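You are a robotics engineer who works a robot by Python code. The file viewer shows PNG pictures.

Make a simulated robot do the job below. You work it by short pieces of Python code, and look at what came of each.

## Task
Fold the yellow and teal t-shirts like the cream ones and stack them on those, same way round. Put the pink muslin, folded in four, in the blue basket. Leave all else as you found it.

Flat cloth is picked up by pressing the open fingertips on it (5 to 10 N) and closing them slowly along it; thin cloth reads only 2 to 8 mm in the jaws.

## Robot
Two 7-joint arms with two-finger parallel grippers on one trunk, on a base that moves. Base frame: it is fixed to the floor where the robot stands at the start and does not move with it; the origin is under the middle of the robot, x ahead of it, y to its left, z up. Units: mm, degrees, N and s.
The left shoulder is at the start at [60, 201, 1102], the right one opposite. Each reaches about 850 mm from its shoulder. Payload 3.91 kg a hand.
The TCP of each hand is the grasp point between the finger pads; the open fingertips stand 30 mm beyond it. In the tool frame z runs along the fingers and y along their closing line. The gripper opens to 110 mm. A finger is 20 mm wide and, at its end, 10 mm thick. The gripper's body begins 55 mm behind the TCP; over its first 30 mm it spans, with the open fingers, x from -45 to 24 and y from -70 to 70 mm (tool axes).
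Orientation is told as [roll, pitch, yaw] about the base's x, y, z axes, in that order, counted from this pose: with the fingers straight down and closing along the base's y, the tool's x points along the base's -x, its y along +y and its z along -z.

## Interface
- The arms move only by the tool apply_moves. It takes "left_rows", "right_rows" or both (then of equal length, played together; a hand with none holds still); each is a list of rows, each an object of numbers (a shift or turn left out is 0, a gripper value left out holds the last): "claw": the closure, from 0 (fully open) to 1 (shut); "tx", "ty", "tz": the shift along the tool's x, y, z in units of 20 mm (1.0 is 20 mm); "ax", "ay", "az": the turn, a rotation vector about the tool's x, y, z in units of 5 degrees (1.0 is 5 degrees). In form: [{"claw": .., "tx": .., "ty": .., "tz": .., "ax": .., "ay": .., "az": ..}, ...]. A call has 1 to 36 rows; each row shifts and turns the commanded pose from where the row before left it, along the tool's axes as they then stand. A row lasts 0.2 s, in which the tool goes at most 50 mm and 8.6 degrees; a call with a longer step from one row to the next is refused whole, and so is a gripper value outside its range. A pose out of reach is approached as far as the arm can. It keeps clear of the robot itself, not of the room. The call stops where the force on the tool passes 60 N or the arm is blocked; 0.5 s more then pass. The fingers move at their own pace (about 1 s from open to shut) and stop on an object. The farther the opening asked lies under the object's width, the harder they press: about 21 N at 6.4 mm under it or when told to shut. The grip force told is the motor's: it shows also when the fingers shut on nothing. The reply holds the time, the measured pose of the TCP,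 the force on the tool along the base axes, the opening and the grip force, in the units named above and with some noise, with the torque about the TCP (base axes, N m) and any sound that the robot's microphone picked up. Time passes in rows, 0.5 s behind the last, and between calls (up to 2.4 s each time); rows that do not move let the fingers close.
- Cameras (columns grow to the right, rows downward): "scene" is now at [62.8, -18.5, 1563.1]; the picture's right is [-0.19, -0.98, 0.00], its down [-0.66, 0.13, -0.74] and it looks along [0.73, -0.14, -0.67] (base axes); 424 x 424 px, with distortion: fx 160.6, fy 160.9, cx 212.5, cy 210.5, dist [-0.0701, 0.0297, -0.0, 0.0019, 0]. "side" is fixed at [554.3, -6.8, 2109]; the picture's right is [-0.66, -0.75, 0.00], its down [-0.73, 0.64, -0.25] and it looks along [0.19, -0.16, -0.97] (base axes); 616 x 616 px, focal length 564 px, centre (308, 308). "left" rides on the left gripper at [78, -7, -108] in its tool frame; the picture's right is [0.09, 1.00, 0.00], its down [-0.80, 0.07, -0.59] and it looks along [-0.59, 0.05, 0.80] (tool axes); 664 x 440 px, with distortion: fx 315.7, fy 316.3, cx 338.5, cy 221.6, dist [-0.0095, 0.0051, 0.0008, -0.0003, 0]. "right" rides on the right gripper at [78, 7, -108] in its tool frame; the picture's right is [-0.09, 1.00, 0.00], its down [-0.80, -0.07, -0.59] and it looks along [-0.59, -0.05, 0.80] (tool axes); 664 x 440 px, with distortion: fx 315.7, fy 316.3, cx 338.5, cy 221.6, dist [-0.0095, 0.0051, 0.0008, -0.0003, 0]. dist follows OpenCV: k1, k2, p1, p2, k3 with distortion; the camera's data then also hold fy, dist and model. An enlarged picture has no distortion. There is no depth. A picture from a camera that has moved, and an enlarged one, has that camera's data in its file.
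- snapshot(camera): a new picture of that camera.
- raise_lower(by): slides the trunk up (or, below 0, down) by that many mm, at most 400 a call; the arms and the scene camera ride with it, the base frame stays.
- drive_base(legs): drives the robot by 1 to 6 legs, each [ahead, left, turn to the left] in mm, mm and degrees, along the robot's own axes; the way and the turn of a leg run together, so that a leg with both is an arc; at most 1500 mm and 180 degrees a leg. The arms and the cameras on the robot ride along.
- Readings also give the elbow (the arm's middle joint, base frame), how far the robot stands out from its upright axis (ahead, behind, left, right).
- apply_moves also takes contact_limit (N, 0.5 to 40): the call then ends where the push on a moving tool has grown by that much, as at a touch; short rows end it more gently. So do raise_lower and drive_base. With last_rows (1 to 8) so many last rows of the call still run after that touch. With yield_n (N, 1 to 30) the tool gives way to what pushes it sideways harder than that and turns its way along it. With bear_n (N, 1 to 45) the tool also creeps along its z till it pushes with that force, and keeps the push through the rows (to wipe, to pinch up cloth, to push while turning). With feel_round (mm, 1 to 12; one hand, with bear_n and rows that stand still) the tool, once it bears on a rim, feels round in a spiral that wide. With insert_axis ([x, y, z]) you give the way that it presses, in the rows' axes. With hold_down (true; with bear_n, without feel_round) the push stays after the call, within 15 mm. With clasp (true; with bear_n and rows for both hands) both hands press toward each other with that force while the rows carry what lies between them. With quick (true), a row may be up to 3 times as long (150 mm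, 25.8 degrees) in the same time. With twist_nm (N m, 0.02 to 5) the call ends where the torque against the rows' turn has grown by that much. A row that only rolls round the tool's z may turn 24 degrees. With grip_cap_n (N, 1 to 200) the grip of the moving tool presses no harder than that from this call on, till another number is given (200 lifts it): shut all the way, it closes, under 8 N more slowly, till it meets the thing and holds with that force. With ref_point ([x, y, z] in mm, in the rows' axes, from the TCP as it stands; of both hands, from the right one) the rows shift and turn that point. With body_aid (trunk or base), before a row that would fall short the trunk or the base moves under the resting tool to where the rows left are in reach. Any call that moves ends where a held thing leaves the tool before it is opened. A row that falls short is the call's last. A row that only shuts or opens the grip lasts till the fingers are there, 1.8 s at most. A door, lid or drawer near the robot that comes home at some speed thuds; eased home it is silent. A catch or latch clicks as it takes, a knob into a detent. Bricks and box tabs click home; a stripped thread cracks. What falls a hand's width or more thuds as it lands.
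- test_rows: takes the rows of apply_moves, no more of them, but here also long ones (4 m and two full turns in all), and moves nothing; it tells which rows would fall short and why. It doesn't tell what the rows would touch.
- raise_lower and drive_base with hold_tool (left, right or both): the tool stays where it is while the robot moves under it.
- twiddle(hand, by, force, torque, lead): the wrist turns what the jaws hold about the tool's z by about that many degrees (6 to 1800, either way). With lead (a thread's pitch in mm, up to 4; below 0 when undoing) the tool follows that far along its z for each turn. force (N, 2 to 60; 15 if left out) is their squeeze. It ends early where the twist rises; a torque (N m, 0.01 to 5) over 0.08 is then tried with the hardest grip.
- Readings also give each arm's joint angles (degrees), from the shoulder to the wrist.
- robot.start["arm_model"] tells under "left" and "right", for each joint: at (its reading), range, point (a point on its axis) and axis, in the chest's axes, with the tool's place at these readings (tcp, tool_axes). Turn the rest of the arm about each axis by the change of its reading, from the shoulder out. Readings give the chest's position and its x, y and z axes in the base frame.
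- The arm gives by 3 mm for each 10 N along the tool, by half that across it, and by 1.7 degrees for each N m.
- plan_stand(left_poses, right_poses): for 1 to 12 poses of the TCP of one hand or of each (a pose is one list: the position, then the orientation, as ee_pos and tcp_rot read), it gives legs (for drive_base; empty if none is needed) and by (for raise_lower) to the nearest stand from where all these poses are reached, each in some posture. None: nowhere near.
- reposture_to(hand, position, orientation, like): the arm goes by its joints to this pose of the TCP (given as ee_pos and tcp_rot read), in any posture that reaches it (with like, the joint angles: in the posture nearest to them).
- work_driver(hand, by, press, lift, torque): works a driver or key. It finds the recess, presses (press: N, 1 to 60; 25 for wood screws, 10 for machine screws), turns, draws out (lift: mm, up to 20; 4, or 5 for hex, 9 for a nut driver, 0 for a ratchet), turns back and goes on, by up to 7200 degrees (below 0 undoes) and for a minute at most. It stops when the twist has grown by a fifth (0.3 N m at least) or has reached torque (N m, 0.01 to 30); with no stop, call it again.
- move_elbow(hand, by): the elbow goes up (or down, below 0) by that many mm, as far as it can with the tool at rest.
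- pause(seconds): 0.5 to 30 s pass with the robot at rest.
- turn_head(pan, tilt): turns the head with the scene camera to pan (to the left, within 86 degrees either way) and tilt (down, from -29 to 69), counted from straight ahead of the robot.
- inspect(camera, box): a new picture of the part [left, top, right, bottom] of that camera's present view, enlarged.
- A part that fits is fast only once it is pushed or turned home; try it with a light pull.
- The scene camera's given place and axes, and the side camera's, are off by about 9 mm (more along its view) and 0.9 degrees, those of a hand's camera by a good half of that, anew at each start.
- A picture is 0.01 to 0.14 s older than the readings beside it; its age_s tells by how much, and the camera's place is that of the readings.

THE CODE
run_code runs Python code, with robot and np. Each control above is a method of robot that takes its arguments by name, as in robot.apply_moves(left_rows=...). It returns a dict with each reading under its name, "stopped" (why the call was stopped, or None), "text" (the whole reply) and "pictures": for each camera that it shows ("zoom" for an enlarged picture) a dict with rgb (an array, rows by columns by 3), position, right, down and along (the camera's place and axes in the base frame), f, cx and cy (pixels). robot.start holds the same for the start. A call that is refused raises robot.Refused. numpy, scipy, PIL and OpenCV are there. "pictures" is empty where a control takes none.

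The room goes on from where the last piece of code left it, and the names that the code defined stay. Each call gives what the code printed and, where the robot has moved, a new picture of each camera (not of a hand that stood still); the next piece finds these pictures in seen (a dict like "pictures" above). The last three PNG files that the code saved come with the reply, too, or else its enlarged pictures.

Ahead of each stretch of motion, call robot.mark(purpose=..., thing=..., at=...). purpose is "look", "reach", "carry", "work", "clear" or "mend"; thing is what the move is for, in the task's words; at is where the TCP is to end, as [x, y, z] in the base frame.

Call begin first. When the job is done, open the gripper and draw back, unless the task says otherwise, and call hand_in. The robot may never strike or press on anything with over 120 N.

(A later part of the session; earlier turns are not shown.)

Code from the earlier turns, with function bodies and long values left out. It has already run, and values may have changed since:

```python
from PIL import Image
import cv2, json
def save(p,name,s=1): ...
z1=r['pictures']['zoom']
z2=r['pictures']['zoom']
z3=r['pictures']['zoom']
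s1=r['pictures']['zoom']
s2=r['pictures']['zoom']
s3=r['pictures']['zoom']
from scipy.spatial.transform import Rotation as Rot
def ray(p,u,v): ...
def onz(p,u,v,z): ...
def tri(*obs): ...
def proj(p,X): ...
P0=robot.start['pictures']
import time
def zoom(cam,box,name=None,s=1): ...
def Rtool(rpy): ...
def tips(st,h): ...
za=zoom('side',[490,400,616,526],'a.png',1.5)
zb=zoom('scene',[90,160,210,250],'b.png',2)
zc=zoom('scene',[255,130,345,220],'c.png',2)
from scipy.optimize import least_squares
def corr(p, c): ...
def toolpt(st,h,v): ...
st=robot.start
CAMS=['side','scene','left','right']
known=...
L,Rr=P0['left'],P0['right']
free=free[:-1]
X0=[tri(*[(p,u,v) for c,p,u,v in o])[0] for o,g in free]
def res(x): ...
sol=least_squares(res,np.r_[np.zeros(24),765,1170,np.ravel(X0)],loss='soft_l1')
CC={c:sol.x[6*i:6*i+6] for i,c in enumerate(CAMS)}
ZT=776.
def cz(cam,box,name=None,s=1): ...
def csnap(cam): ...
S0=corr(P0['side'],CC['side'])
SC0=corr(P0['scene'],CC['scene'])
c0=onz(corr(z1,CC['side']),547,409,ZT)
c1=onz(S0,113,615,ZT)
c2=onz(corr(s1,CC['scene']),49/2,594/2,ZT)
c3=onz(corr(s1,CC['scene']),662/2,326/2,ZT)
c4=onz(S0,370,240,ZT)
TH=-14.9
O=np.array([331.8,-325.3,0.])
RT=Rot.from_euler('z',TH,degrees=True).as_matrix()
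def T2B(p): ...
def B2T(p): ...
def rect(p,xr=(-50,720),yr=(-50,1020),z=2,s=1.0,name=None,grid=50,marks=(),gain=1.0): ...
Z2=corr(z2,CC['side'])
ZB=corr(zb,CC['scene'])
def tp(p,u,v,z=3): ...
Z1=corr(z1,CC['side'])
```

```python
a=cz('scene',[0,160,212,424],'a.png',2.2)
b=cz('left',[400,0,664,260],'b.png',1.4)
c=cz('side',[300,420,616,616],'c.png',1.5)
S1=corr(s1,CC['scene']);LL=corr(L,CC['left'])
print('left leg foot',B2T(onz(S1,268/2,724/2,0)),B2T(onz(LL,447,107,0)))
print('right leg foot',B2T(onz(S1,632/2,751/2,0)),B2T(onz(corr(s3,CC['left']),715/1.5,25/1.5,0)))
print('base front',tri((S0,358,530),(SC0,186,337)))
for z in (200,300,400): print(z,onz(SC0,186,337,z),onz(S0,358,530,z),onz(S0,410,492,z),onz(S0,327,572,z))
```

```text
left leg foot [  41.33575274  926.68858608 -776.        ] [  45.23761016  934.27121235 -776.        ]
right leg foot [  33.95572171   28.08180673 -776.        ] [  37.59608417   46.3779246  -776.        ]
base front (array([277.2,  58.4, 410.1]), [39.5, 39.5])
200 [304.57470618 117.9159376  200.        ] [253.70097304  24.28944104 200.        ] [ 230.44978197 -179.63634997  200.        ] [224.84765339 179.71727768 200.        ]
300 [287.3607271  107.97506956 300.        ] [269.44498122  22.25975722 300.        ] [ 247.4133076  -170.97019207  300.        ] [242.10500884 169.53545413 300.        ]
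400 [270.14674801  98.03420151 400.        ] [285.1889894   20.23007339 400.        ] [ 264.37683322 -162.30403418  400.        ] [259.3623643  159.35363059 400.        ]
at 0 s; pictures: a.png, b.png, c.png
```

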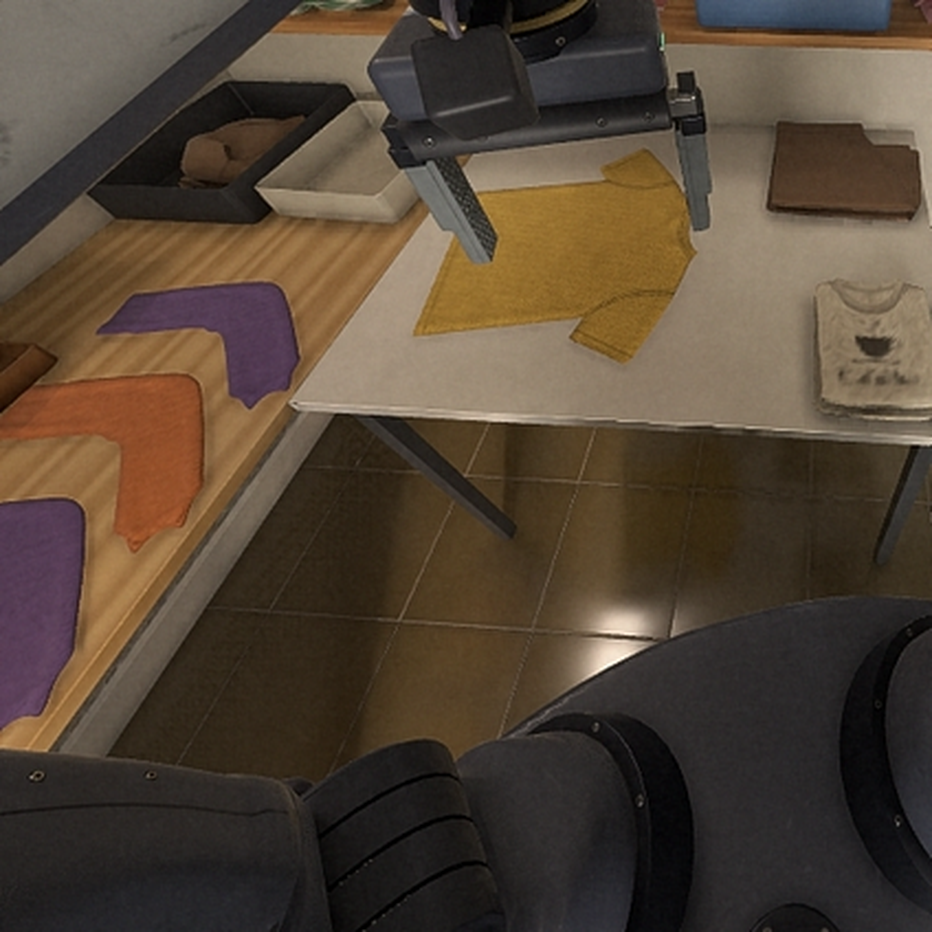

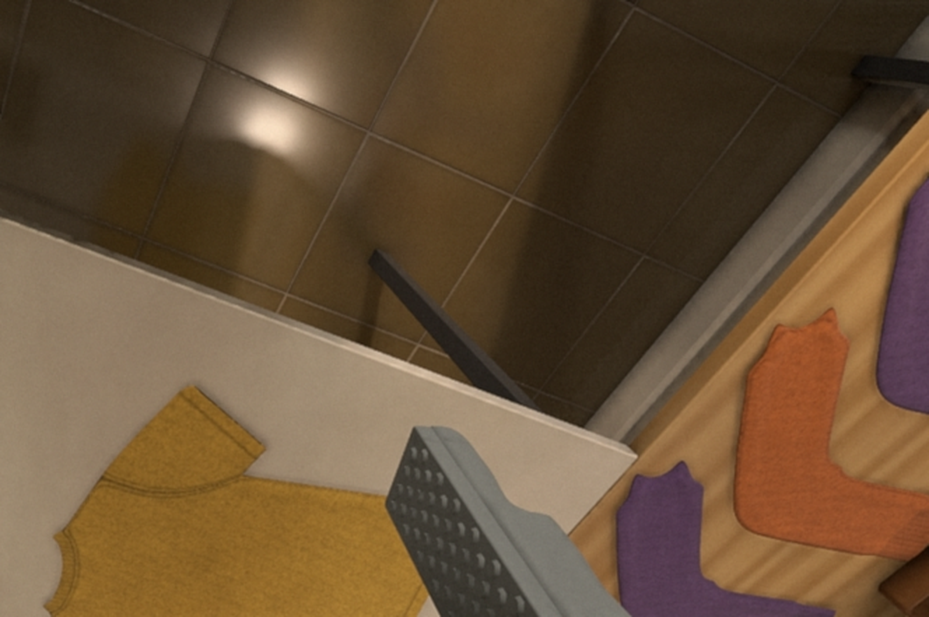

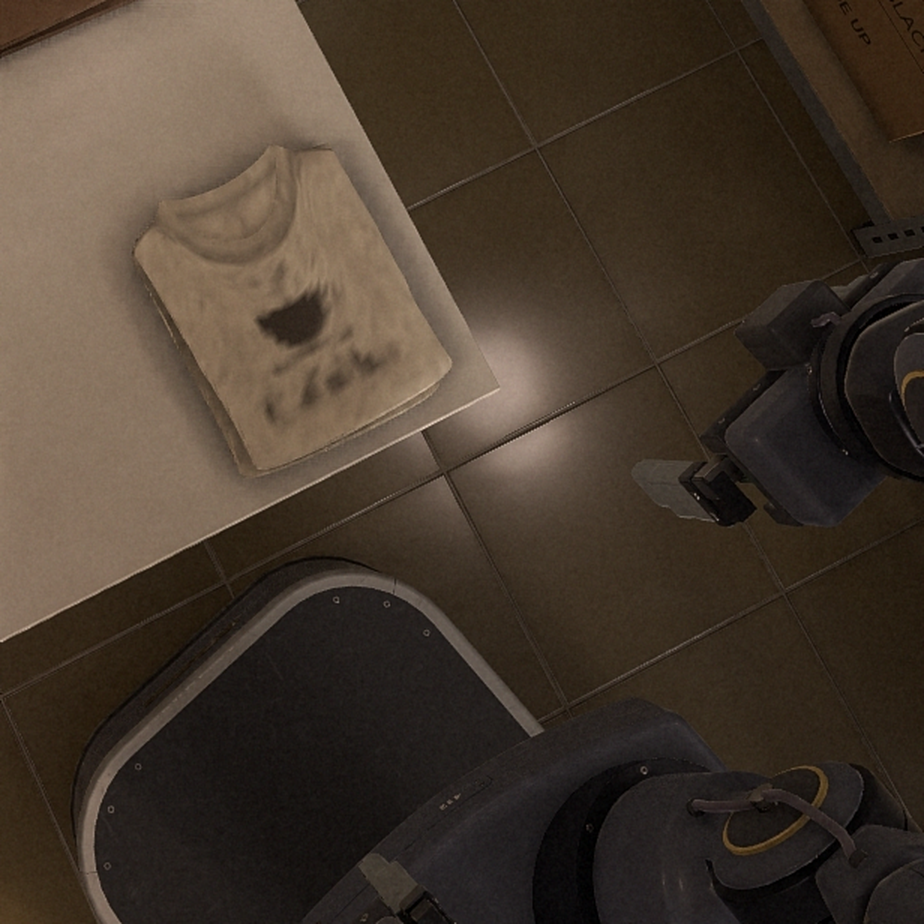

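```python
AM=robot.start['arm_model']
def fk(h,q):
    m=AM[h];Rm=np.eye(3);t=np.zeros(3);pts=[]
    for i in range(7):
        p=np.array(m['point'][i]);a=np.array(m['axis'][i]);a=a/np.linalg.norm(a)
        pts.append(Rm@p+t)
        Ri=Rot.from_rotvec(a*np.radians(q[i]-m['at'][i])).as_matrix()
        t=Rm@(p-Ri@p)+t;Rm=Rm@Ri
    return Rm@np.array(m['tcp'])+t,Rm@np.array(m['tool_axes']).T,np.array(pts)
def Rt(yaw=0,tilt=0,roll=0):
    # tool orientation in table frame: tilt>0 fingers point along the hand's forward; roll>0 fingers point to its left
    return (Rot.from_euler('z',yaw,degrees=True)*Rot.from_euler('y',-tilt,degrees=True)*Rot.from_euler('x',roll,degrees=True)).as_matrix()@np.diag([-1.,1,-1])
def pose_list(tip,R):
    Rb=RT@R;p=T2B(tip)-30*Rb[:,2]
    return [float(v) for v in list(p)+list(Rot.from_matrix(Rb@np.diag([-1.,1,-1])).as_euler('xyz',degrees=True))]
def ik(h,tip,R,stand,q0,w=0.02):
    Rc=Rot.from_euler('z',stand[2],degrees=True).as_matrix();c=np.array([stand[0],stand[1],stand[3]])
    tcp=np.array(tip)-30*R[:,2];pt=Rc.T@(tcp-c);Rr_=Rc.T@R;rg=np.array(AM[h]['range'])
    def f(q):
        p,Rq,_=fk(h,q);return np.r_[p-pt,np.degrees(Rot.from_matrix(Rq@Rr_.T).as_rotvec())*3,w*(q-q0)]
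    s=least_squares(f,np.clip(q0,rg[:,0]+1,rg[:,1]-1),bounds=(rg[:,0],rg[:,1]))
    pts=(Rc@fk(h,s.x)[2].T).T+c
    return s.x,np.linalg.norm(s.fun[:6]),pts
SH0=np.array([280.,884]);SD=np.array([.183,-.983]);SN=np.array([.983,.183])
def sh(a,b,z=0): return np.r_[SH0+a*SD+b*SN,z]
stand=(-215,640,0,1102-ZT)
for h,seq in (('left',[(sh(30,150,150),25),(sh(30,150),25),(sh(30,88,70),25),(sh(30,26),30),(sh(30,-150),0),(sh(30,-150),-20),(sh(30,-26),-30)]),('right',[(sh(310,100,150),35),(sh(315,232),35),(sh(315,88,145),35),(sh(315,-56),30),(sh(315,-232),0),(sh(315,-232),-20),(sh(315,56),-30)])):
    q=np.array(st[h+'_joint angles'])
    for tip,tl in seq:
        q,e,pts=ik(h,tip,Rt(10.6,tl),stand,q);print(h,tip.round(),tl,q.round(),round(e,1),'elbow',pts[3].round(),'wrist',pts[5].round())
print(robot.plan_stand(left_poses=[pose_list(sh(30,150),Rt(10.6,25)),pose_list(sh(30,-150),Rt(10.6,0))],right_poses=[pose_list(sh(315,232),Rt(10.6,35)),pose_list(sh(315,-232),Rt(10.6,0))]))
```

```text
left [433. 882. 150.] 25 [ -7.  47. -13.  81. -28.  29.  29.] 0.0 elbow [ 89. 892. 553.] wrist [335. 864. 363.]
left [433. 882.   0.] 25 [ -4.  66. -18.  78. -29.  13.  33.] 0.0 elbow [151. 867. 465.] wrist [335. 864. 213.]
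left [372. 871.  70.] 25 [-14.  52. -24.  97. -29.  10.  36.] 0.0 elbow [103. 852. 543.] wrist [274. 852. 283.]
left [311. 859.   0.] 30 [-24.  66. -38. 110. -15. -18.  35.] 0.0 elbow [125. 769. 500.] wrist [196. 838. 204.]
left [138. 827.   0.] 0 [-17.  53. -23. 124. -16.   7.  29.] 0.0 elbow [102. 839. 545.] wrist [138. 827. 235.]
left [138. 827.   0.] -20 [ -5.  56. -13. 107. -10.  38.  18.] 0.0 elbow [121. 884. 515.] wrist [217. 842. 221.]
left [260. 850.   0.] -30 [  2.  70. -11.  66.  -6.  73.  11.] 0.0 elbow [162. 891. 430.] wrist [375. 871. 204.]
right [435. 598. 150.] 35 [-40.  60. -39.  85.  35.  15. -22.] 0.0 elbow [ 69. 559. 548.] wrist [303. 573. 343.]
right [566. 617.   0.] 35 [-21.  95. -44.  33.  34.  27.  -8.] 0.0 elbow [159. 562. 337.] wrist [433. 592. 192.]
right [424. 590. 145.] 35 [-38.  58. -35.  89.  30.  11. -19.] 0.0 elbow [ 69. 544. 555.] wrist [292. 566. 338.]
right [283. 564.   0.] 30 [-25.  64. -17. 113.  17. -21. -13.] 0.0 elbow [119. 509. 510.] wrist [167. 542. 204.]
right [110. 532.   0.] 0 [-34.  59. -24. 126.  19.   5.  -9.] 0.0 elbow [ 84. 531. 546.] wrist [110. 532. 235.]
right [110. 532.   0.] -20 [-34.  65. -28. 109.  14.  37.  -6.] 0.0 elbow [ 99. 549. 520.] wrist [189. 547. 221.]
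right [393. 585.   0.] -30 [-11. 103. -31.   2.  13. 102.   3.] 30.3 elbow [168. 521. 276.] wrist [465. 595. 219.]
{'stopped': None, 'text': 'legs: [[375.0, 150.0, 0.0]]\nby: -200.0', 'legs': [[375.0, 150.0, 0.0]], 'by': -200.0, 'pictures': {}}
at 0 s; pictures: scene, side
```

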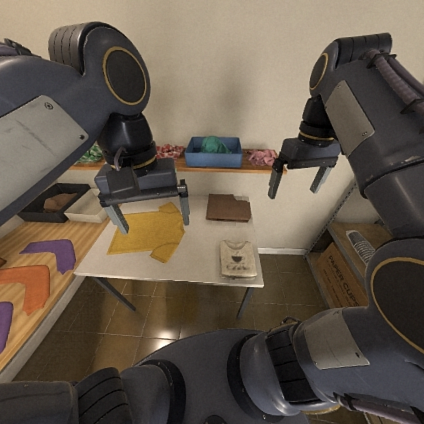

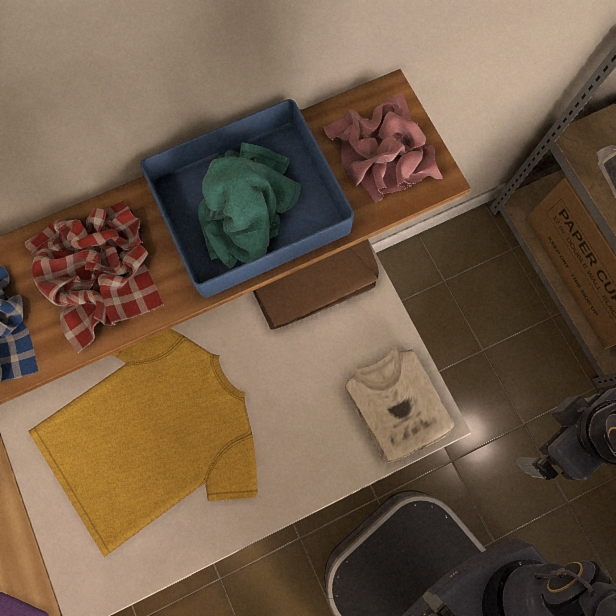

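```python
for uv in ((310,915),(360,860),(440,790),(540,735),(630,700)):
    print(uv,[onz(c,uv[0]/1.5,uv[1]/1.5,z).round() for z in (300,776,900,1000,1100)])
for uv in ((75,800),(150,690),(300,560),(420,590),(540,730)):
    print('base',uv,[onz(c,uv[0]/1.5,uv[1]/1.5,z).round() for z in (150,250,350)])
print(robot.test_rows(left_rows=[{'tz':10},{'tz':10,'tx':-5}]))
```

```text
(310, 915) [array([  9.,  67., 300.]), array([153.,  46., 776.]), array([190.,  40., 900.]), array([ 220.,   35., 1000.]), array([ 251.,   31., 1100.])]
(360, 860) [array([ 14.,  -5., 300.]), array([156.,  -8., 776.]), array([193.,  -8., 900.]), array([ 223.,   -9., 1000.]), array([ 253.,   -9., 1100.])]
(440, 790) [array([   8., -111.,  300.]), array([152., -86., 776.]), array([189., -79., 900.]), array([ 220.,  -74., 1000.]), array([ 250.,  -68., 1100.])]
(540, 735) [array([ -21., -225.,  300.]), array([ 130., -170.,  776.]), array([ 170., -155.,  900.]), array([ 202., -143., 1000.]), array([ 234., -132., 1100.])]
(630, 700) [array([ -57., -319.,  300.]), array([ 104., -239.,  776.]), array([ 146., -218.,  900.]), array([ 179., -201., 1000.]), array([ 213., -184., 1100.])]
base (75, 800) [array([215., 191., 150.]), array([233., 181., 250.]), array([250., 170., 350.])]
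base (150, 690) [array([246.,  54., 150.]), array([262.,  50., 250.]), array([278.,  47., 350.])]
base (300, 560) [array([ 239., -166.,  150.]), array([ 255., -159.,  250.]), array([ 271., -151.,  350.])]
base (420, 590) [array([ 127., -247.,  150.]), array([ 149., -235.,  250.]), array([ 171., -223.,  350.])]
base (540, 730) [array([ -65., -246.,  150.]), array([ -33., -234.,  250.]), array([  -2., -222.,  350.])]
{'stopped': None, 'text': 'every row is in reach', 'every row is in reach': '', 'pictures': {}}
at 0 s; pictures: scene, side
```

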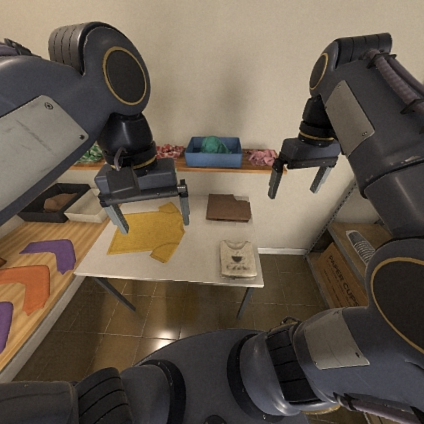

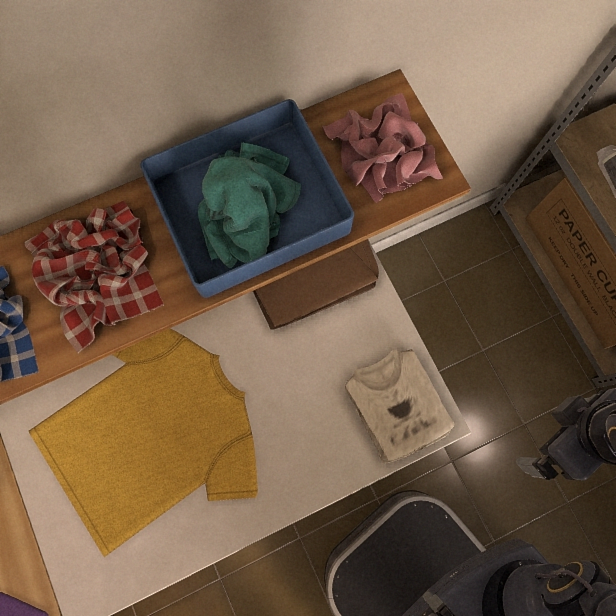

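```python
from scipy.interpolate import CubicSpline, PchipInterpolator
from scipy.spatial.transform import Slerp, RotationSpline
ST=dict(robot.start)
def upd(r):
    for k,v in r.items():
        if k not in('pictures','text'): ST[k]=v
    return r
def cur(h):
    R=RT.T@Rtool(ST[h+'_tcp_rot']);return B2T(ST[h+'_ee_pos'])+30*R[:,2],R
def ang(R):
    e=Rot.from_matrix(R@np.diag([-1.,1,-1])).as_euler('ZYX',degrees=True);return np.array([e[0],-e[1],e[2]])
def show(r=None):
    if r is not None: print('t',r.get('t'),'stopped',r.get('stopped'),[ (k,v) for k,v in r.items() if 'sound' in k or 'heard' in k])
    for h in('left','right'):
        p,R=cur(h);print(' ',h,'tip',p.round(1),'ytr',ang(R).round(1),'F',(RT.T@np.array(ST[h+'_force'])).round(1),'w',ST[h+'_grip_width'],'g',ST[h+'_gripper_force'],'elb',B2T(ST[h+'_elbow']).round(),'q',np.round(ST[h+'_joint angles']))
def base():
    x,y,hd=ST['robot x, y, heading'];return np.r_[B2T([x,y,0])[:2],hd-TH,ST['chest position'][2]-ZT]
def leg_to(X,Y,hd):
    b=base();dth=hd-b[2];d=np.array([X,Y])-b[:2];a=np.radians(b[2]+dth/2);k=1/np.sinc(dth/360)
    return [float(k*(d[0]*np.cos(a)+d[1]*np.sin(a))),float(k*(-d[0]*np.sin(a)+d[1]*np.cos(a))),float(dth)]
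def mark(purpose,thing,tip,R=None):
    z=(RT@R)[:,2] if R is not None else np.array([0,0,-1.])
    robot.mark(purpose=purpose,thing=thing,at=[float(round(v,1)) for v in T2B(tip)-30*z])
def cl(w): return float(np.clip(1-w/110.,0,1))
def traj(wps,speed=35,rs=6.5,n=None,ease=True):
    """wps: {hand:[(tip,R,width or None),...]} equal lengths; start = present pose. returns {hand:[(tip,R,w)]}"""
    H=list(wps);K={h:[cur(h)+(None,)]+[tuple(w)+(None,)*(3-len(w)) for w in wps[h]] for h in H};m=len(K[H[0]])
    seg=[]
    for i in range(m-1):
        d=1e-3
        for h in H:
            a,b=K[h][i],K[h][i+1]
            d=max(d,np.linalg.norm(np.array(b[0])-a[0])/speed,np.degrees(Rot.from_matrix(a[1].T@b[1]).magnitude())/rs)
        seg.append(d)
    s=np.r_[0,np.cumsum(seg)];N=n or int(np.ceil(s[-1]))+(2 if ease else 0)
    v=np.ones(N)
    if ease and N>=5: v[0]=v[-1]=.35;v[1]=v[-2]=.7
    u=np.cumsum(v)/v.sum()*s[-1];u[-1]=s[-1];out={}
    for h in H:
        P=np.array([k[0] for k in K[h]],float);pp=PchipInterpolator(s,P)(u)
        RR=Slerp(s,Rot.from_matrix([k[1] for k in K[h]]))(u).as_matrix()
        W=[None]*N;prev=None
        for j in range(N):
            i=min(np.searchsorted(s,u[j]-1e-9),m-1);W[j]=K[h][i][2]
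        out[h]=list(zip(pp,RR,W))
    return out
def rows_of(h,seq,start=None):
    p,R=start or cur(h);p=p-30*R[:,2];rows=[]
    for tip,R2,w in seq:
        p2=np.array(tip,float)-30*R2[:,2];t=R.T@(p2-p)/20;a=np.degrees(Rot.from_matrix(R.T@R2).as_rotvec())/5
        row=dict(zip(('tx','ty','tz','ax','ay','az'),[float(x) for x in np.r_[t,a]]))
        if w is not None: row['claw']=cl(w)
        rows.append(row);p,R=p2,R2
    return rows
def test(tr):
    n=len(next(iter(tr.values())))
    if n>36:
        idx=np.unique(np.linspace(0,n-1,36).round().astype(int));tr={h:[s[i] for i in idx] for h,s in tr.items()}
    t=robot.test_rows(**{h+'_rows':rows_of(h,s) for h,s in tr.items()})['text'];print(n,'rows:',t);return t.startswith('every row')
def play(tr,quiet=False,**kw):
    rw={h+'_rows':rows_of(h,s) for h,s in tr.items()};n=len(next(iter(rw.values())))
    for i in range(0,n,36):
        r=upd(robot.apply_moves(**{k:v[i:i+36] for k,v in rw.items()},**kw))
        if r['stopped']: break
    if not quiet: show(r)
    return r
lg=leg_to(-212,632,0);print(lg)
mark('reach','yellow t-shirt',sh(315,226))
r=upd(robot.drive_base(legs=[lg]));print(r['text']);print(base())
```

```text
[246.57724410628364, 374.6093273275869, -15.0]
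t: 3.1
left_ee_pos: [601.4, 305.4, 1344.9]
left_tcp_rot: [0.2, 0.0, -15.0]
left_force: [0.2, -0.1, 0.1]
left_torque: [0.02, 0.03, 0.0]
left_grip_width: 110.0
left_gripper_force: 0.0
left_joint angles: [-53.2, 12.8, -3.2, 70.0, -13.2, 112.4, 46.4]
left_elbow: [461.0, 559.0, 1432.0]
right_ee_pos: [557.5, -23.9, 1346.7]
right_tcp_rot: [0.0, 0.1, -14.8]
right_force: [0.3, 0.2, -0.2]
right_torque: [-0.03, 0.03, 0.0]
right_grip_width: 110.0
right_gripper_force: 0.1
right_joint angles: [-87.6, 19.9, -103.4, 68.1, 0.1, 111.1, -15.6]
right_elbow: [305.0, 124.0, 1440.0]
trunk travel left (down, up): [-546.0, 44.0]
robot x, y, heading: [291.0, 336.8, -14.8]
stands out: [390.0, 290.0, 340.0, 350.0]
chest position: [295.3, 335.8, 1101.9]
chest axes: [[0.9668, -0.2554, -0.0012], [0.2554, 0.9668, 0.0001], [0.0011, -0.0004, 1.0]]
head pan, tilt: [-11.2, 42.1]
[-2.09675766e+02  6.29346584e+02  1.00000000e-01  3.25900000e+02]
at 3 s; pictures: scene, right, left, side
```

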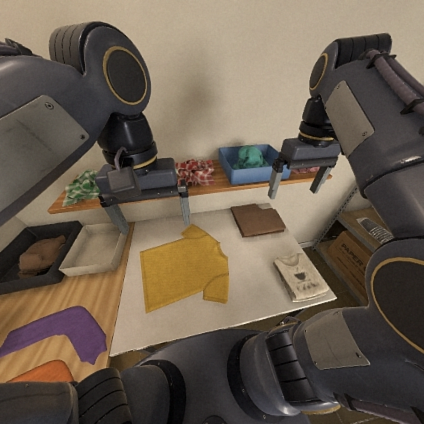

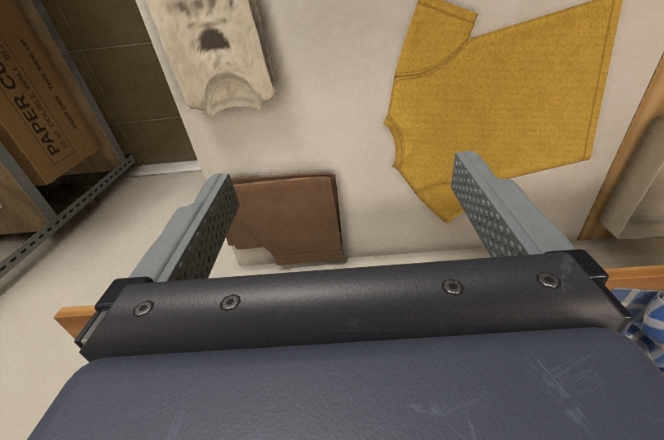

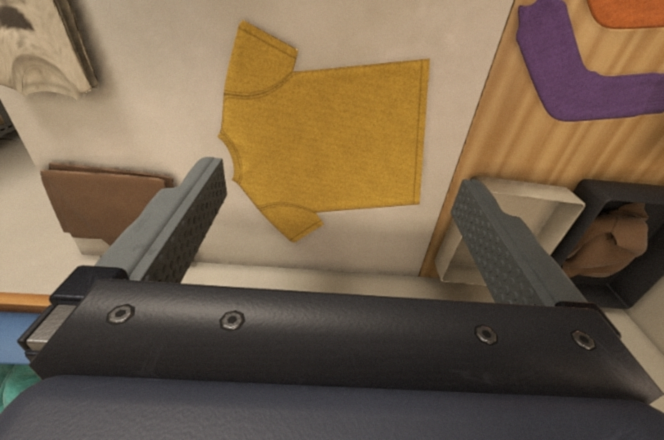

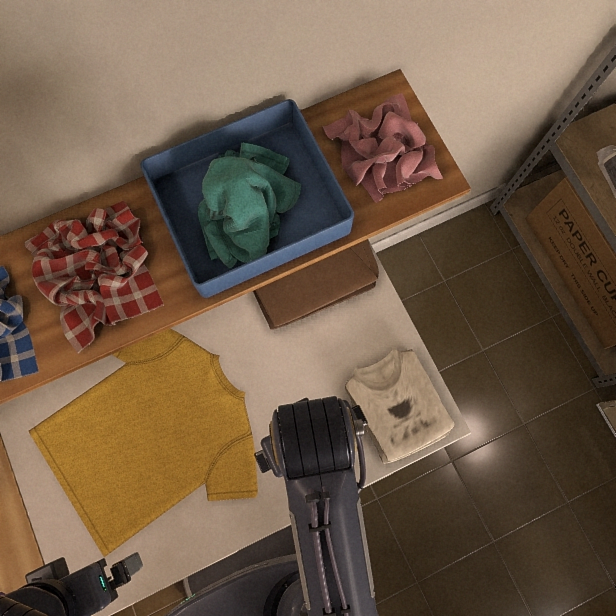

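```python
l2=zoom('left',[200,10,450,250],'a.png',1.5)
r2=zoom('right',[370,0,630,230],'b.png',1.5)
e2=zoom('side',[60,520,156,616],'c.png',1)
print(proj(corr(e2,CC['side']),[toolpt(ST,'left',v) for v in ([-10,-55,30],[10,-55,30],[-10,-65,30],[10,-65,30])]))
ST1=dict(ST)
```

```text
[[449.20926473 242.85607529]
 [485.23706252 339.22511231]
 [495.34021183 219.92999242]
 [531.58541712 316.01862523]]
at 3 s; pictures: a.png, b.png, c.png
```

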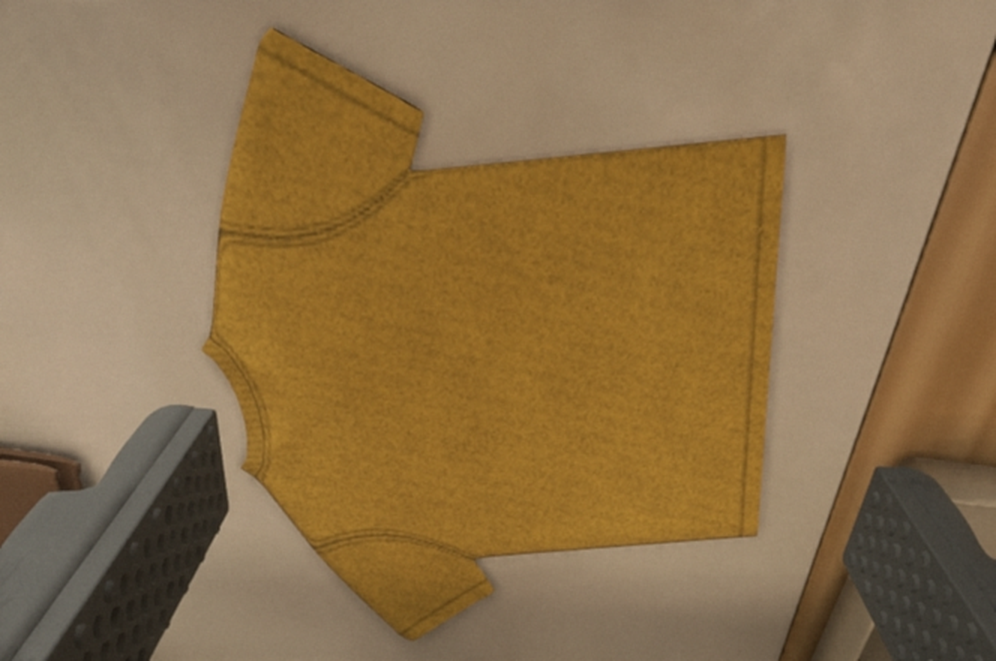

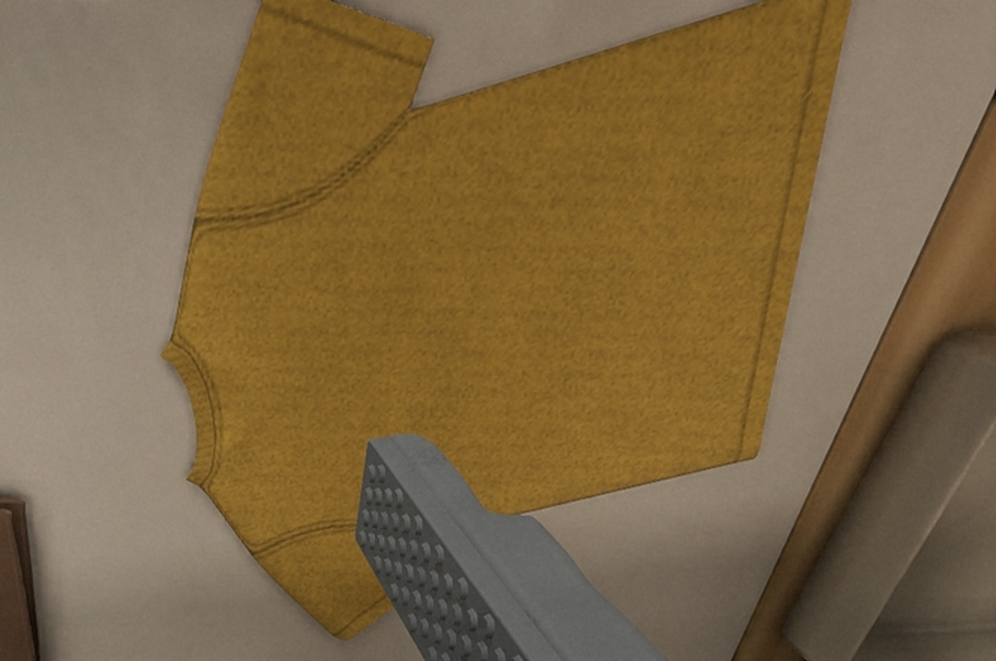

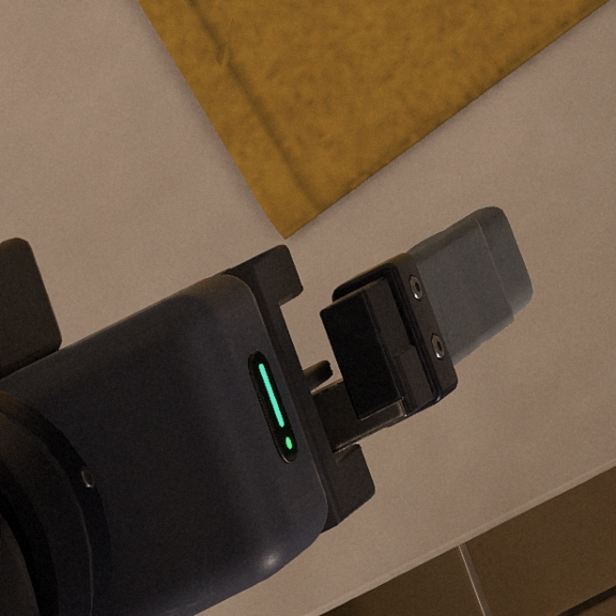

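```python
known.append(('side',e2,516,253,toolpt(ST1,'left',[0,-65,30])))
k=1.5
free[1][0].append(('left',l2,271/k,27/k))
free[2][0].extend([('left',l2,423/k,110/k),('right',r2,434/k,38/k)])
free[3][0].extend([('left',l2,786/k,134/k),('side',e2,286,239)])
free[4][0].extend([('left',l2,203/k,349/k),('right',r2,161/k,355/k)])
free[5][0].extend([('left',l2,219/k,232/k),('right',r2,195/k,219/k)])
free[6][0].extend([('left',l2,477/k,557/k)])
free[7][0].extend([('left',l2,757/k,536/k),('right',r2,758/k,458/k)])
free.append(([('left',l2,412/k,641/k),('right',r2,343/k,640/k),('scene',zb,584/2,402/2)],'S'))
free.append(([('left',l2,494/k,591/k),('scene',zb,490/2,441/2)],'S'))
free.append(([('left',l2,241/k,467/k),('right',r2,186/k,479/k),('side',z2,460,121)],'S'))
free.append(([('left',l2,413/k,171/k),('right',r2,411/k,109/k),('side',z2,430,403)],'S'))
X0=[tri(*[(p,u,v) for c_,p,u,v in o])[0] for o,g in free]
sol=least_squares(res,np.r_[np.zeros(24),765,1170,np.ravel(X0)],loss='soft_l1')
CC={c_:sol.x[6*i:6*i+6] for i,c_ in enumerate(CAMS)}
print({c_:v.round(2) for c_,v in CC.items()},sol.x[24:26],sol.cost);print(B2T(sol.x[26:].reshape(-1,3)).round(1))
```

```text
{'side': array([ 4.  , -2.49,  3.46, -0.53,  0.12, -0.73]), 'scene': array([-1.8 ,  0.77, 11.78, -0.34,  0.32,  0.24]), 'left': array([-3.09, -1.98,  7.14,  0.01,  0.16, -0.45]), 'right': array([-2.65,  0.09, -0.68, -0.24,  0.02,  0.42])} [ 776.96271334 1159.14059618] 30.65048642216773
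[[-4.000e-01  5.000e-01  1.000e+00]
 [ 8.320e+01  5.035e+02  4.000e+00]
 [ 1.217e+02  6.034e+02  4.300e+00]
 [ 1.120e+02  8.535e+02  4.100e+00]
 [ 3.068e+02  4.320e+02  4.200e+00]
 [ 2.143e+02  4.557e+02  4.300e+00]
 [ 4.902e+02  6.600e+02  3.300e+00]
 [ 4.394e+02  9.168e+02  3.900e+00]
 [ 4.171e+02 -1.080e+02  3.833e+02]
 [ 6.971e+02 -1.094e+02  3.830e+02]
 [ 2.447e+02  8.030e+01  3.940e+01]
 [ 5.960e+02  6.000e+02  3.700e+00]
 [ 5.251e+02  6.799e+02  4.200e+00]
 [ 4.134e+02  4.516e+02  4.000e+00]
 [ 1.602e+02  5.957e+02  3.600e+00]]
at 3 s; pictures: none, as the robot has not moved
```

```python
np.set_printoptions(suppress=True,linewidth=160)
SH0=np.array([275.7,885.2]);SD=np.array([.187,-.982]);SN=np.array([.982,.187]);SY=10.8
def shelf_d(p):
    dx=max(417-p[0],0);dz=max(361-p[2],p[2]-383,0);dy=max(-108-p[1],0);return np.sqrt(dx*dx+dz*dz+dy*dy)
def clear(tr,every=1):
    b=base();out={}
    for h,s in tr.items():
        q=np.array(ST[h+'_joint angles']);m=1e9;mw=1e9;er=0;out[h]=[]
        for tip,R,w in s[::every]:
            q,e,pts=ik(h,tip,R,b,q);er=max(er,e)
            mw=min(mw,shelf_d(pts[5]))
            m=min(m,min(shelf_d(pts[4]*(1-t)+pts[5]*t) for t in np.linspace(0,1,8)));out[h].append(pts)
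        print(h,'wrist-shelf',round(mw),'forearm-shelf',round(m),'ik err',round(er,1),'q end',q.round(),'elbow',pts[3].round(),'wrist',pts[5].round())
    if len(out)==2: print('wrist-wrist',round(min(np.linalg.norm(a[5]-b_[5]) for a,b_ in zip(out['left'],out['right']))),'elbows',round(min(np.linalg.norm(a[3]-b_[3]) for a,b_ in zip(out['left'],out['right']))))
show()
gL=sh(40,158);RL=Rt(SY,33);gR=sh(309,228);RR=Rt(SY+22,33)
tr=traj({'left':[(np.array([300,830,230.]),Rt(SY,25),50),(gL+[0,0,35],RL,50)],'right':[(np.array([340,530,230.]),Rt(SY+8,28),50),(gR+[0,0,35],RR,50)]},speed=40)
test(tr);clear(tr)
test({h:tr[h]+[(g+[0,0,-5],R,None)] for h,g,R in(('left',gL,RL),('right',gR,RR))})
```

```text
left tip [ 98.4 678.9 538.9] ytr [-0.1 -0.   0.2] F [ 0.2 -0.   0.1] w 110.0 g 0.0 elb [-103.  888.  656.] q [-53.  13.  -3.  70. -13. 112.  46.]
  right tip [140.6 349.3 540.7] ytr [ 0.1 -0.1 -0. ] F [ 0.2  0.3 -0.2] w 110.0 g 0.1 elb [-141.  427.  664.] q [ -88.   20. -103.   68.    0.  111.  -16.]
20 rows: every row is in reach
left wrist-shelf 153 forearm-shelf 153 ik err 0.0 q end [-13.  63. -29.  87. -37.   1.  47.] elbow [143. 822. 492.] wrist [313. 851. 232.]
right wrist-shelf 80 forearm-shelf 80 ik err 0.0 q end [-18.  89. -34.  35.  40.  36. -42.] elbow [172. 521. 369.] wrist [450. 555. 232.]
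wrist-wrist 317 elbows 317
21 rows: every row is in reach
at 3 s; pictures: scene, side
```

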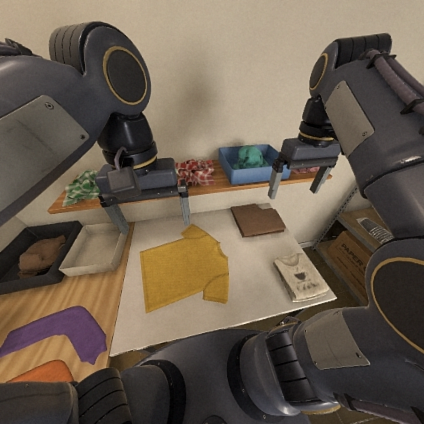

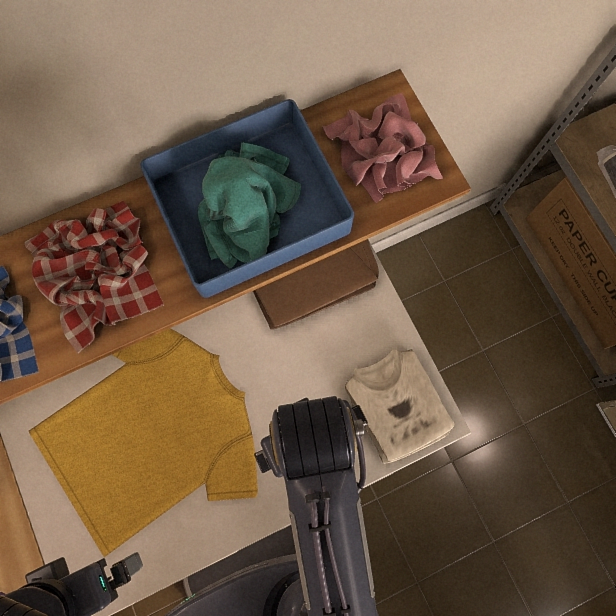

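```python
tr=traj({'left':[(np.array([270,820,200.]),Rt(SY,25),50),(gL+[-60,-10,60],RL,50),(gL+[0,0,28],RL,50)],'right':[(np.array([290,500,190.]),Rt(SY+6,27),50),(gR+[-85,-35,55],Rt(SY+18,33),50),(gR+[0,0,28],RR,50)]},speed=40)
ok=test(tr);clear(tr)
if ok:
    mark('reach','yellow t-shirt',gR,RR);r=play(tr)
```

```text
21 rows: every row is in reach
left wrist-shelf 171 forearm-shelf 161 ik err 0.0 q end [-13.  64. -30.  86. -47.  -0.  58.] elbow [146. 819. 487.] wrist [313. 851. 225.]
right wrist-shelf 122 forearm-shelf 104 ik err 0.0 q end [-16.  89. -28.  34.  32.  35. -39.] elbow [175. 512. 366.] wrist [450. 555. 225.]
wrist-wrist 327 elbows 297
t 8.4 stopped None []
  left tip [437.3 876.9  27.5] ytr [10.9 33.  -0.1] F [ 0.1 -0.2 -0.3] w 49.9 g 0.0 elb [148. 811. 490.] q [-15.  64. -32.  88. -52.  -2.  66.]
  right tip [556.  624.8  30.4] ytr [32.7 33.1  0.2] F [ 0.1 -0.2 -0.2] w 50.3 g 0.0 elb [178. 508. 382.] q [-16.  86. -25.  39.  30.  32. -40.]
at 8 s; pictures: scene, right, left, side
```

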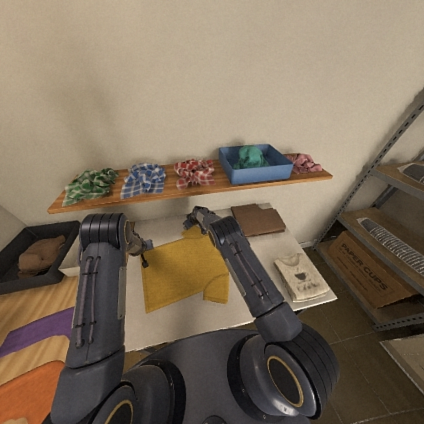

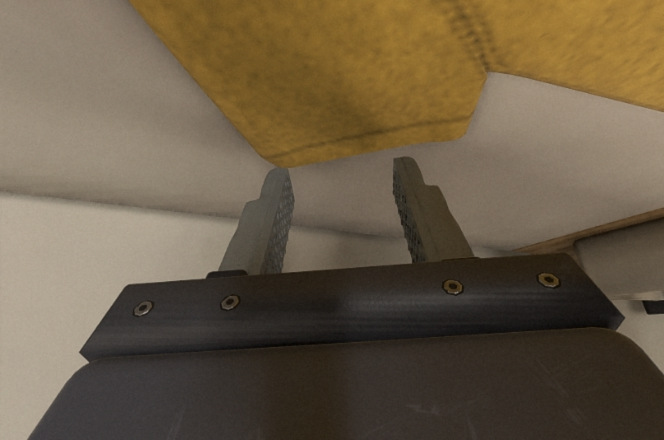

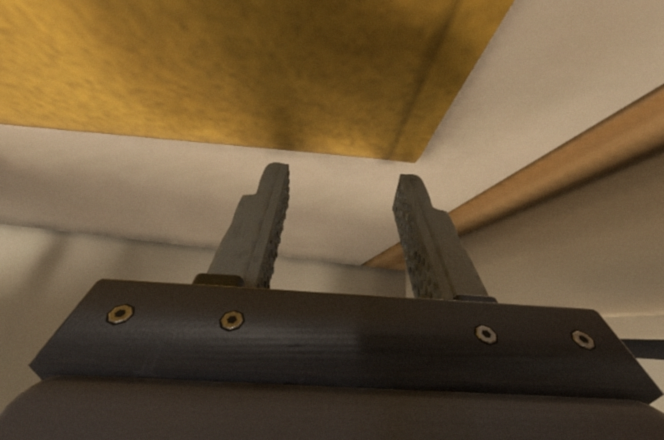

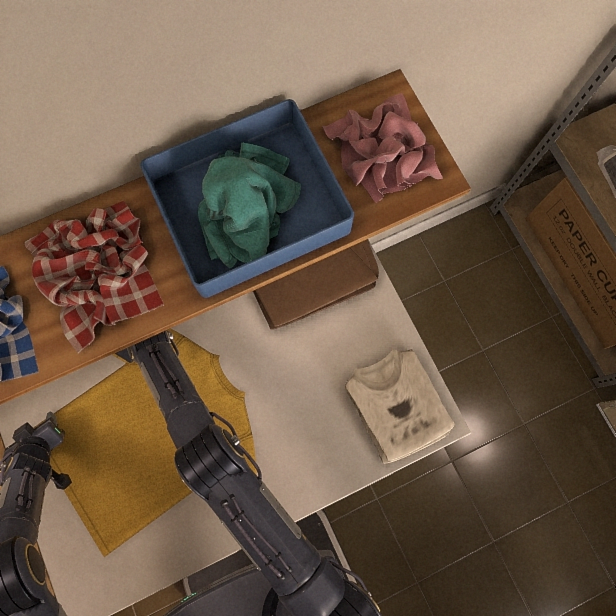

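```python
def S(cam): return corr(seen[cam],CC[cam])
def ab(p): d=np.array(p[:2])-SH0;return np.array([d@SD,d@SN]).round(1)
pl,pr=S('left'),S('right')
for z in (-4,4,12): print(z,'hemF',tp(pl,415,162,z),'slUp',tp(pr,276,169,z),'slLow',tp(pr,464,139,z),'pit',tp(pr,486,70,z))
for h,p in(('left',pl),('right',pr)):
    w=ST[h+'_grip_width']/2
    print(h,proj(p,[toolpt(ST,h,[10,s*w,30]) for s in(-1,1)]).round(1))
print(B2T(tri((pl,415,162),(corr(z2,CC['side']),40,288))[0]),B2T(tri((pr,486,70),(corr(z2,CC['side']),254,139))[0]))
```

```text
-4 hemF [452. 924.] slUp [615. 609.] slLow [538. 702.] pit [496. 668.]
4 hemF [441. 918.] slUp [602. 605.] slLow [530. 691.] pit [491. 659.]
12 hemF [429. 911.] slUp [589. 601.] slLow [522. 680.] pit [487. 651.]
left [[289.9 161.7]
 [398.3 171.3]]
right [[288.9 166.4]
 [392.8 157.3]]
[439.79195083 917.01869664   4.5       ] [491.30595942 660.02344976   3.2       ]
at 8 s; pictures: none, as the robot has not moved
```

```python
def touch(targets,n=8,lim=4):
    tr={}
    for h,(tip,R) in targets.items():
        p,R0=cur(h);tr[h]=[(p+(np.array(tip)-p)*np.array([min(1,2*t),min(1,2*t),t]),R,None) for t in np.linspace(0,1,n+1)[1:]]
    return play(tr,contact_limit=lim)
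def pinch(shift,force=7,step=4.2,pre=3,post=2,axis=None):
    """shift: {hand: fraction of half closure along tool y (+1: +y finger stays)}"""
    rw={};n=int(np.ceil(max(ST[h+'_grip_width'] for h in shift)/step))
    for h,f in shift.items():
        w0=ST[h+'_grip_width'];ws=list(np.linspace(w0,0,n+1)[1:]);rows=[{} for _ in range(pre)]
        d=f*(w0-4)/2/n/20
        rows+=[{'claw':cl(w)} for w in ws]+[{'claw':1.0} for _ in range(post)]
        for i in range(n): rows[pre+i+1]['ty']=float(d)
        rw[h+'_rows']=[x if x else {'tx':0.0} for x in rows]
    kw={}
    R=cur(next(iter(shift)))[1];ax=R.T@np.array([0,0,-1.])
    if ax[2]<.995: kw['insert_axis']=[float(round(v,3)) for v in ax]
    r=upd(robot.apply_moves(**rw,bear_n=force,**kw));show(r);return r
mark('reach','yellow t-shirt',gR+[0,0,8],RR)
r=touch({'left':(gL+[0,0,2],RL),'right':(gR+[1,2,3],RR)})
print(r['text'][:300])
```

```text
t 10.4 stopped stopped in row 7 (left hand): the force on the tool changed by as much as was asked; the commanded pose now lies on the row's line, as far along as the tool got []
  left tip [438.7 875.4  11.5] ytr [10.8 33.1 -0.1] F [0.5 0.  1.8] w 49.9 g 0.0 elb [155. 800. 476.] q [-15.  67. -34.  87. -51.  -4.  66.]
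  right tip [559.5 626.2  12. ] ytr [32.7 33.1  0.2] F [0.2 0.1 1. ] w 50.3 g 0.1 elb [181. 508. 362.] q [-15.  89. -25.  35.  30.  32. -40.]
t: 10.4
left_ee_pos: [964.5, 409.1, 812.6]
left_tcp_rot: [-0.1, -33.1, -4.1]
left_force: [0.5, -0.1, 1.8]
left_torque: [0.04, 0.0, 0.02]
left_grip_width: 49.9
left_gripper_force: 0.0
left_joint angles: [-15.1, 67.3, -34.0, 87.1, -50.6, -4.3, 65.9]
left_elbow: [687.0, 408.0, 1252.0]
right_ee_pos: [10
at 10 s; pictures: scene, right, left, side
```

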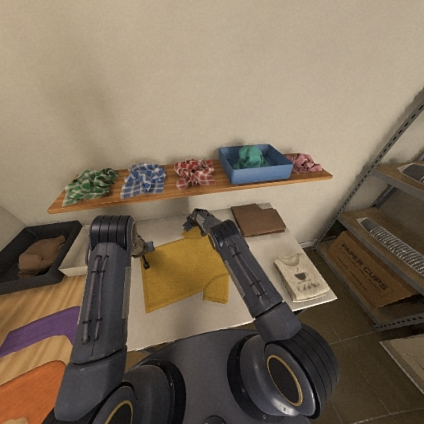

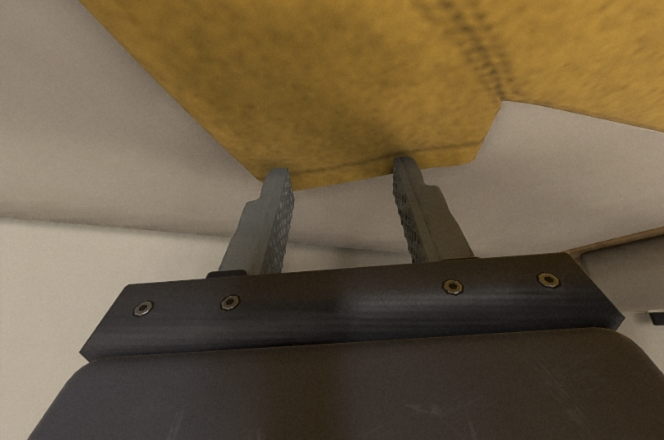

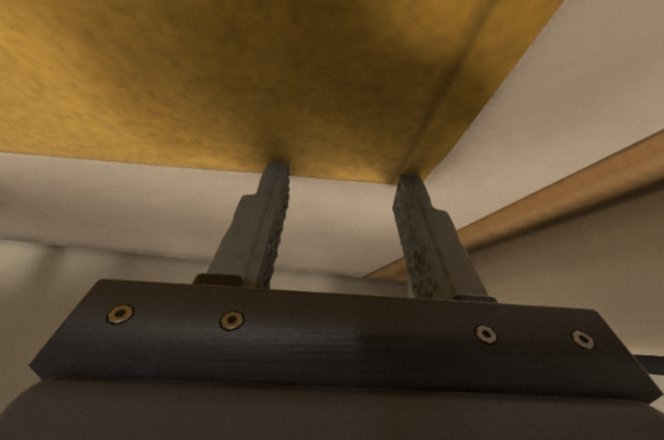

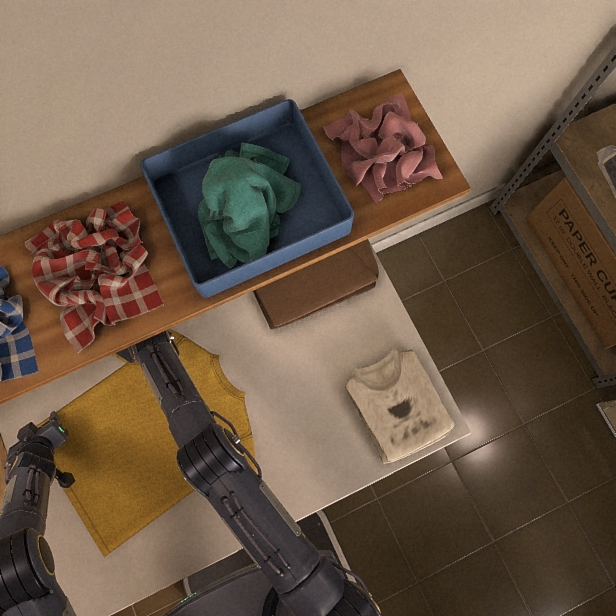

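```python
mark('work','yellow t-shirt',gR+[0,0,10],RR)
t0=time.time();r=pinch({'left':-1,'right':0},pre=4);print(time.time()-t0);print(r['text'][:100])
```

```text
t 14.7 stopped None []
  left tip [442.4 853.5  11.2] ytr [10.7 33.2  0.3] F [-0.3  1.9  7.2] w 3.9 g 21.0 elb [153. 783. 472.] q [-18.  69. -34.  86. -49.  -3.  67.]
  right tip [559.5 627.3  11.5] ytr [32.9 33.3 -0.1] F [-0.4  0.8  7.3] w 3.9 g 20.8 elb [180. 509. 360.] q [-15.  89. -25.  35.  29.  32. -39.]
59.434640645980835
t: 14.7
left_ee_pos: [962.4, 386.8, 812.3]
left_tcp_rot: [0.3, -33.2, -4.2]
left_force: [0.2, 1.9, 7
at 15 s; pictures: scene, right, left, side
```

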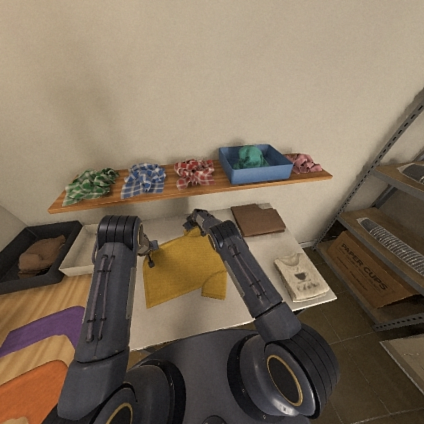

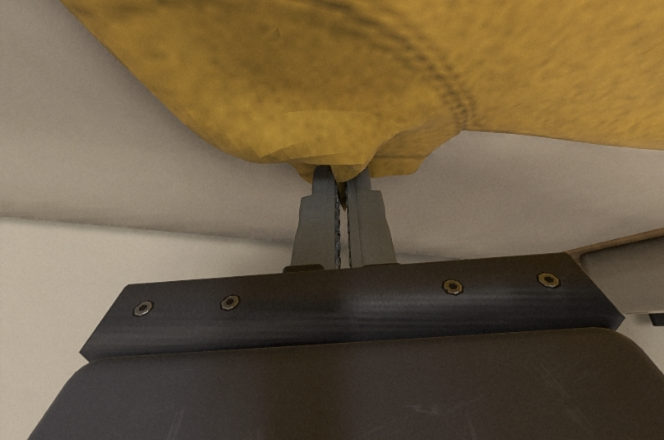

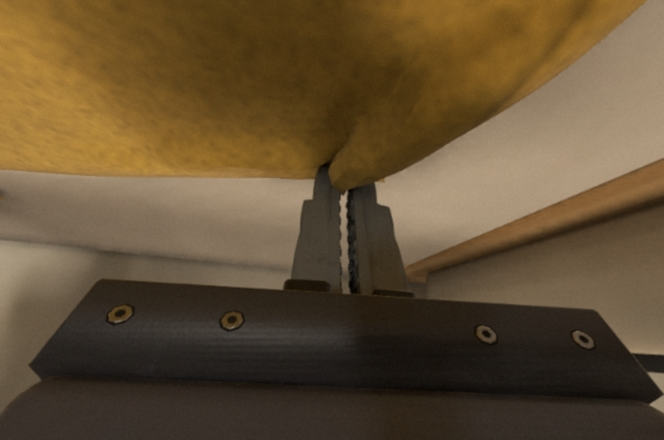

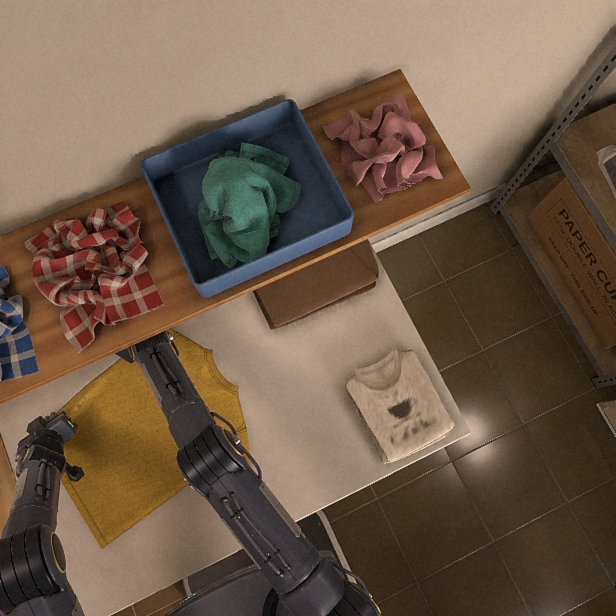

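```python
def top(xr=(0,640),yr=(380,980),s=1.5,name='a.png',z=4,cam='side',marks=(),gain=1.3):
    p0=corr(robot.snapshot(camera=cam)['pictures'][cam],CC[cam])
    uv=proj(p0,T2B(np.array([[x,y,z] for x in xr for y in yr],float)));H,W=p0['rgb'].shape[:2]
    box=[int(max(0,uv[:,0].min())),int(max(0,uv[:,1].min())),int(min(W,uv[:,0].max())),int(min(H,uv[:,1].max()))]
    p=cz(cam,box);rect(p,xr,yr,z,s,name,marks=marks,gain=gain);return p
pa=top();pb=top(cam='scene',name='b.png')
```

```text
at 15 s; pictures: a.png, b.png
```

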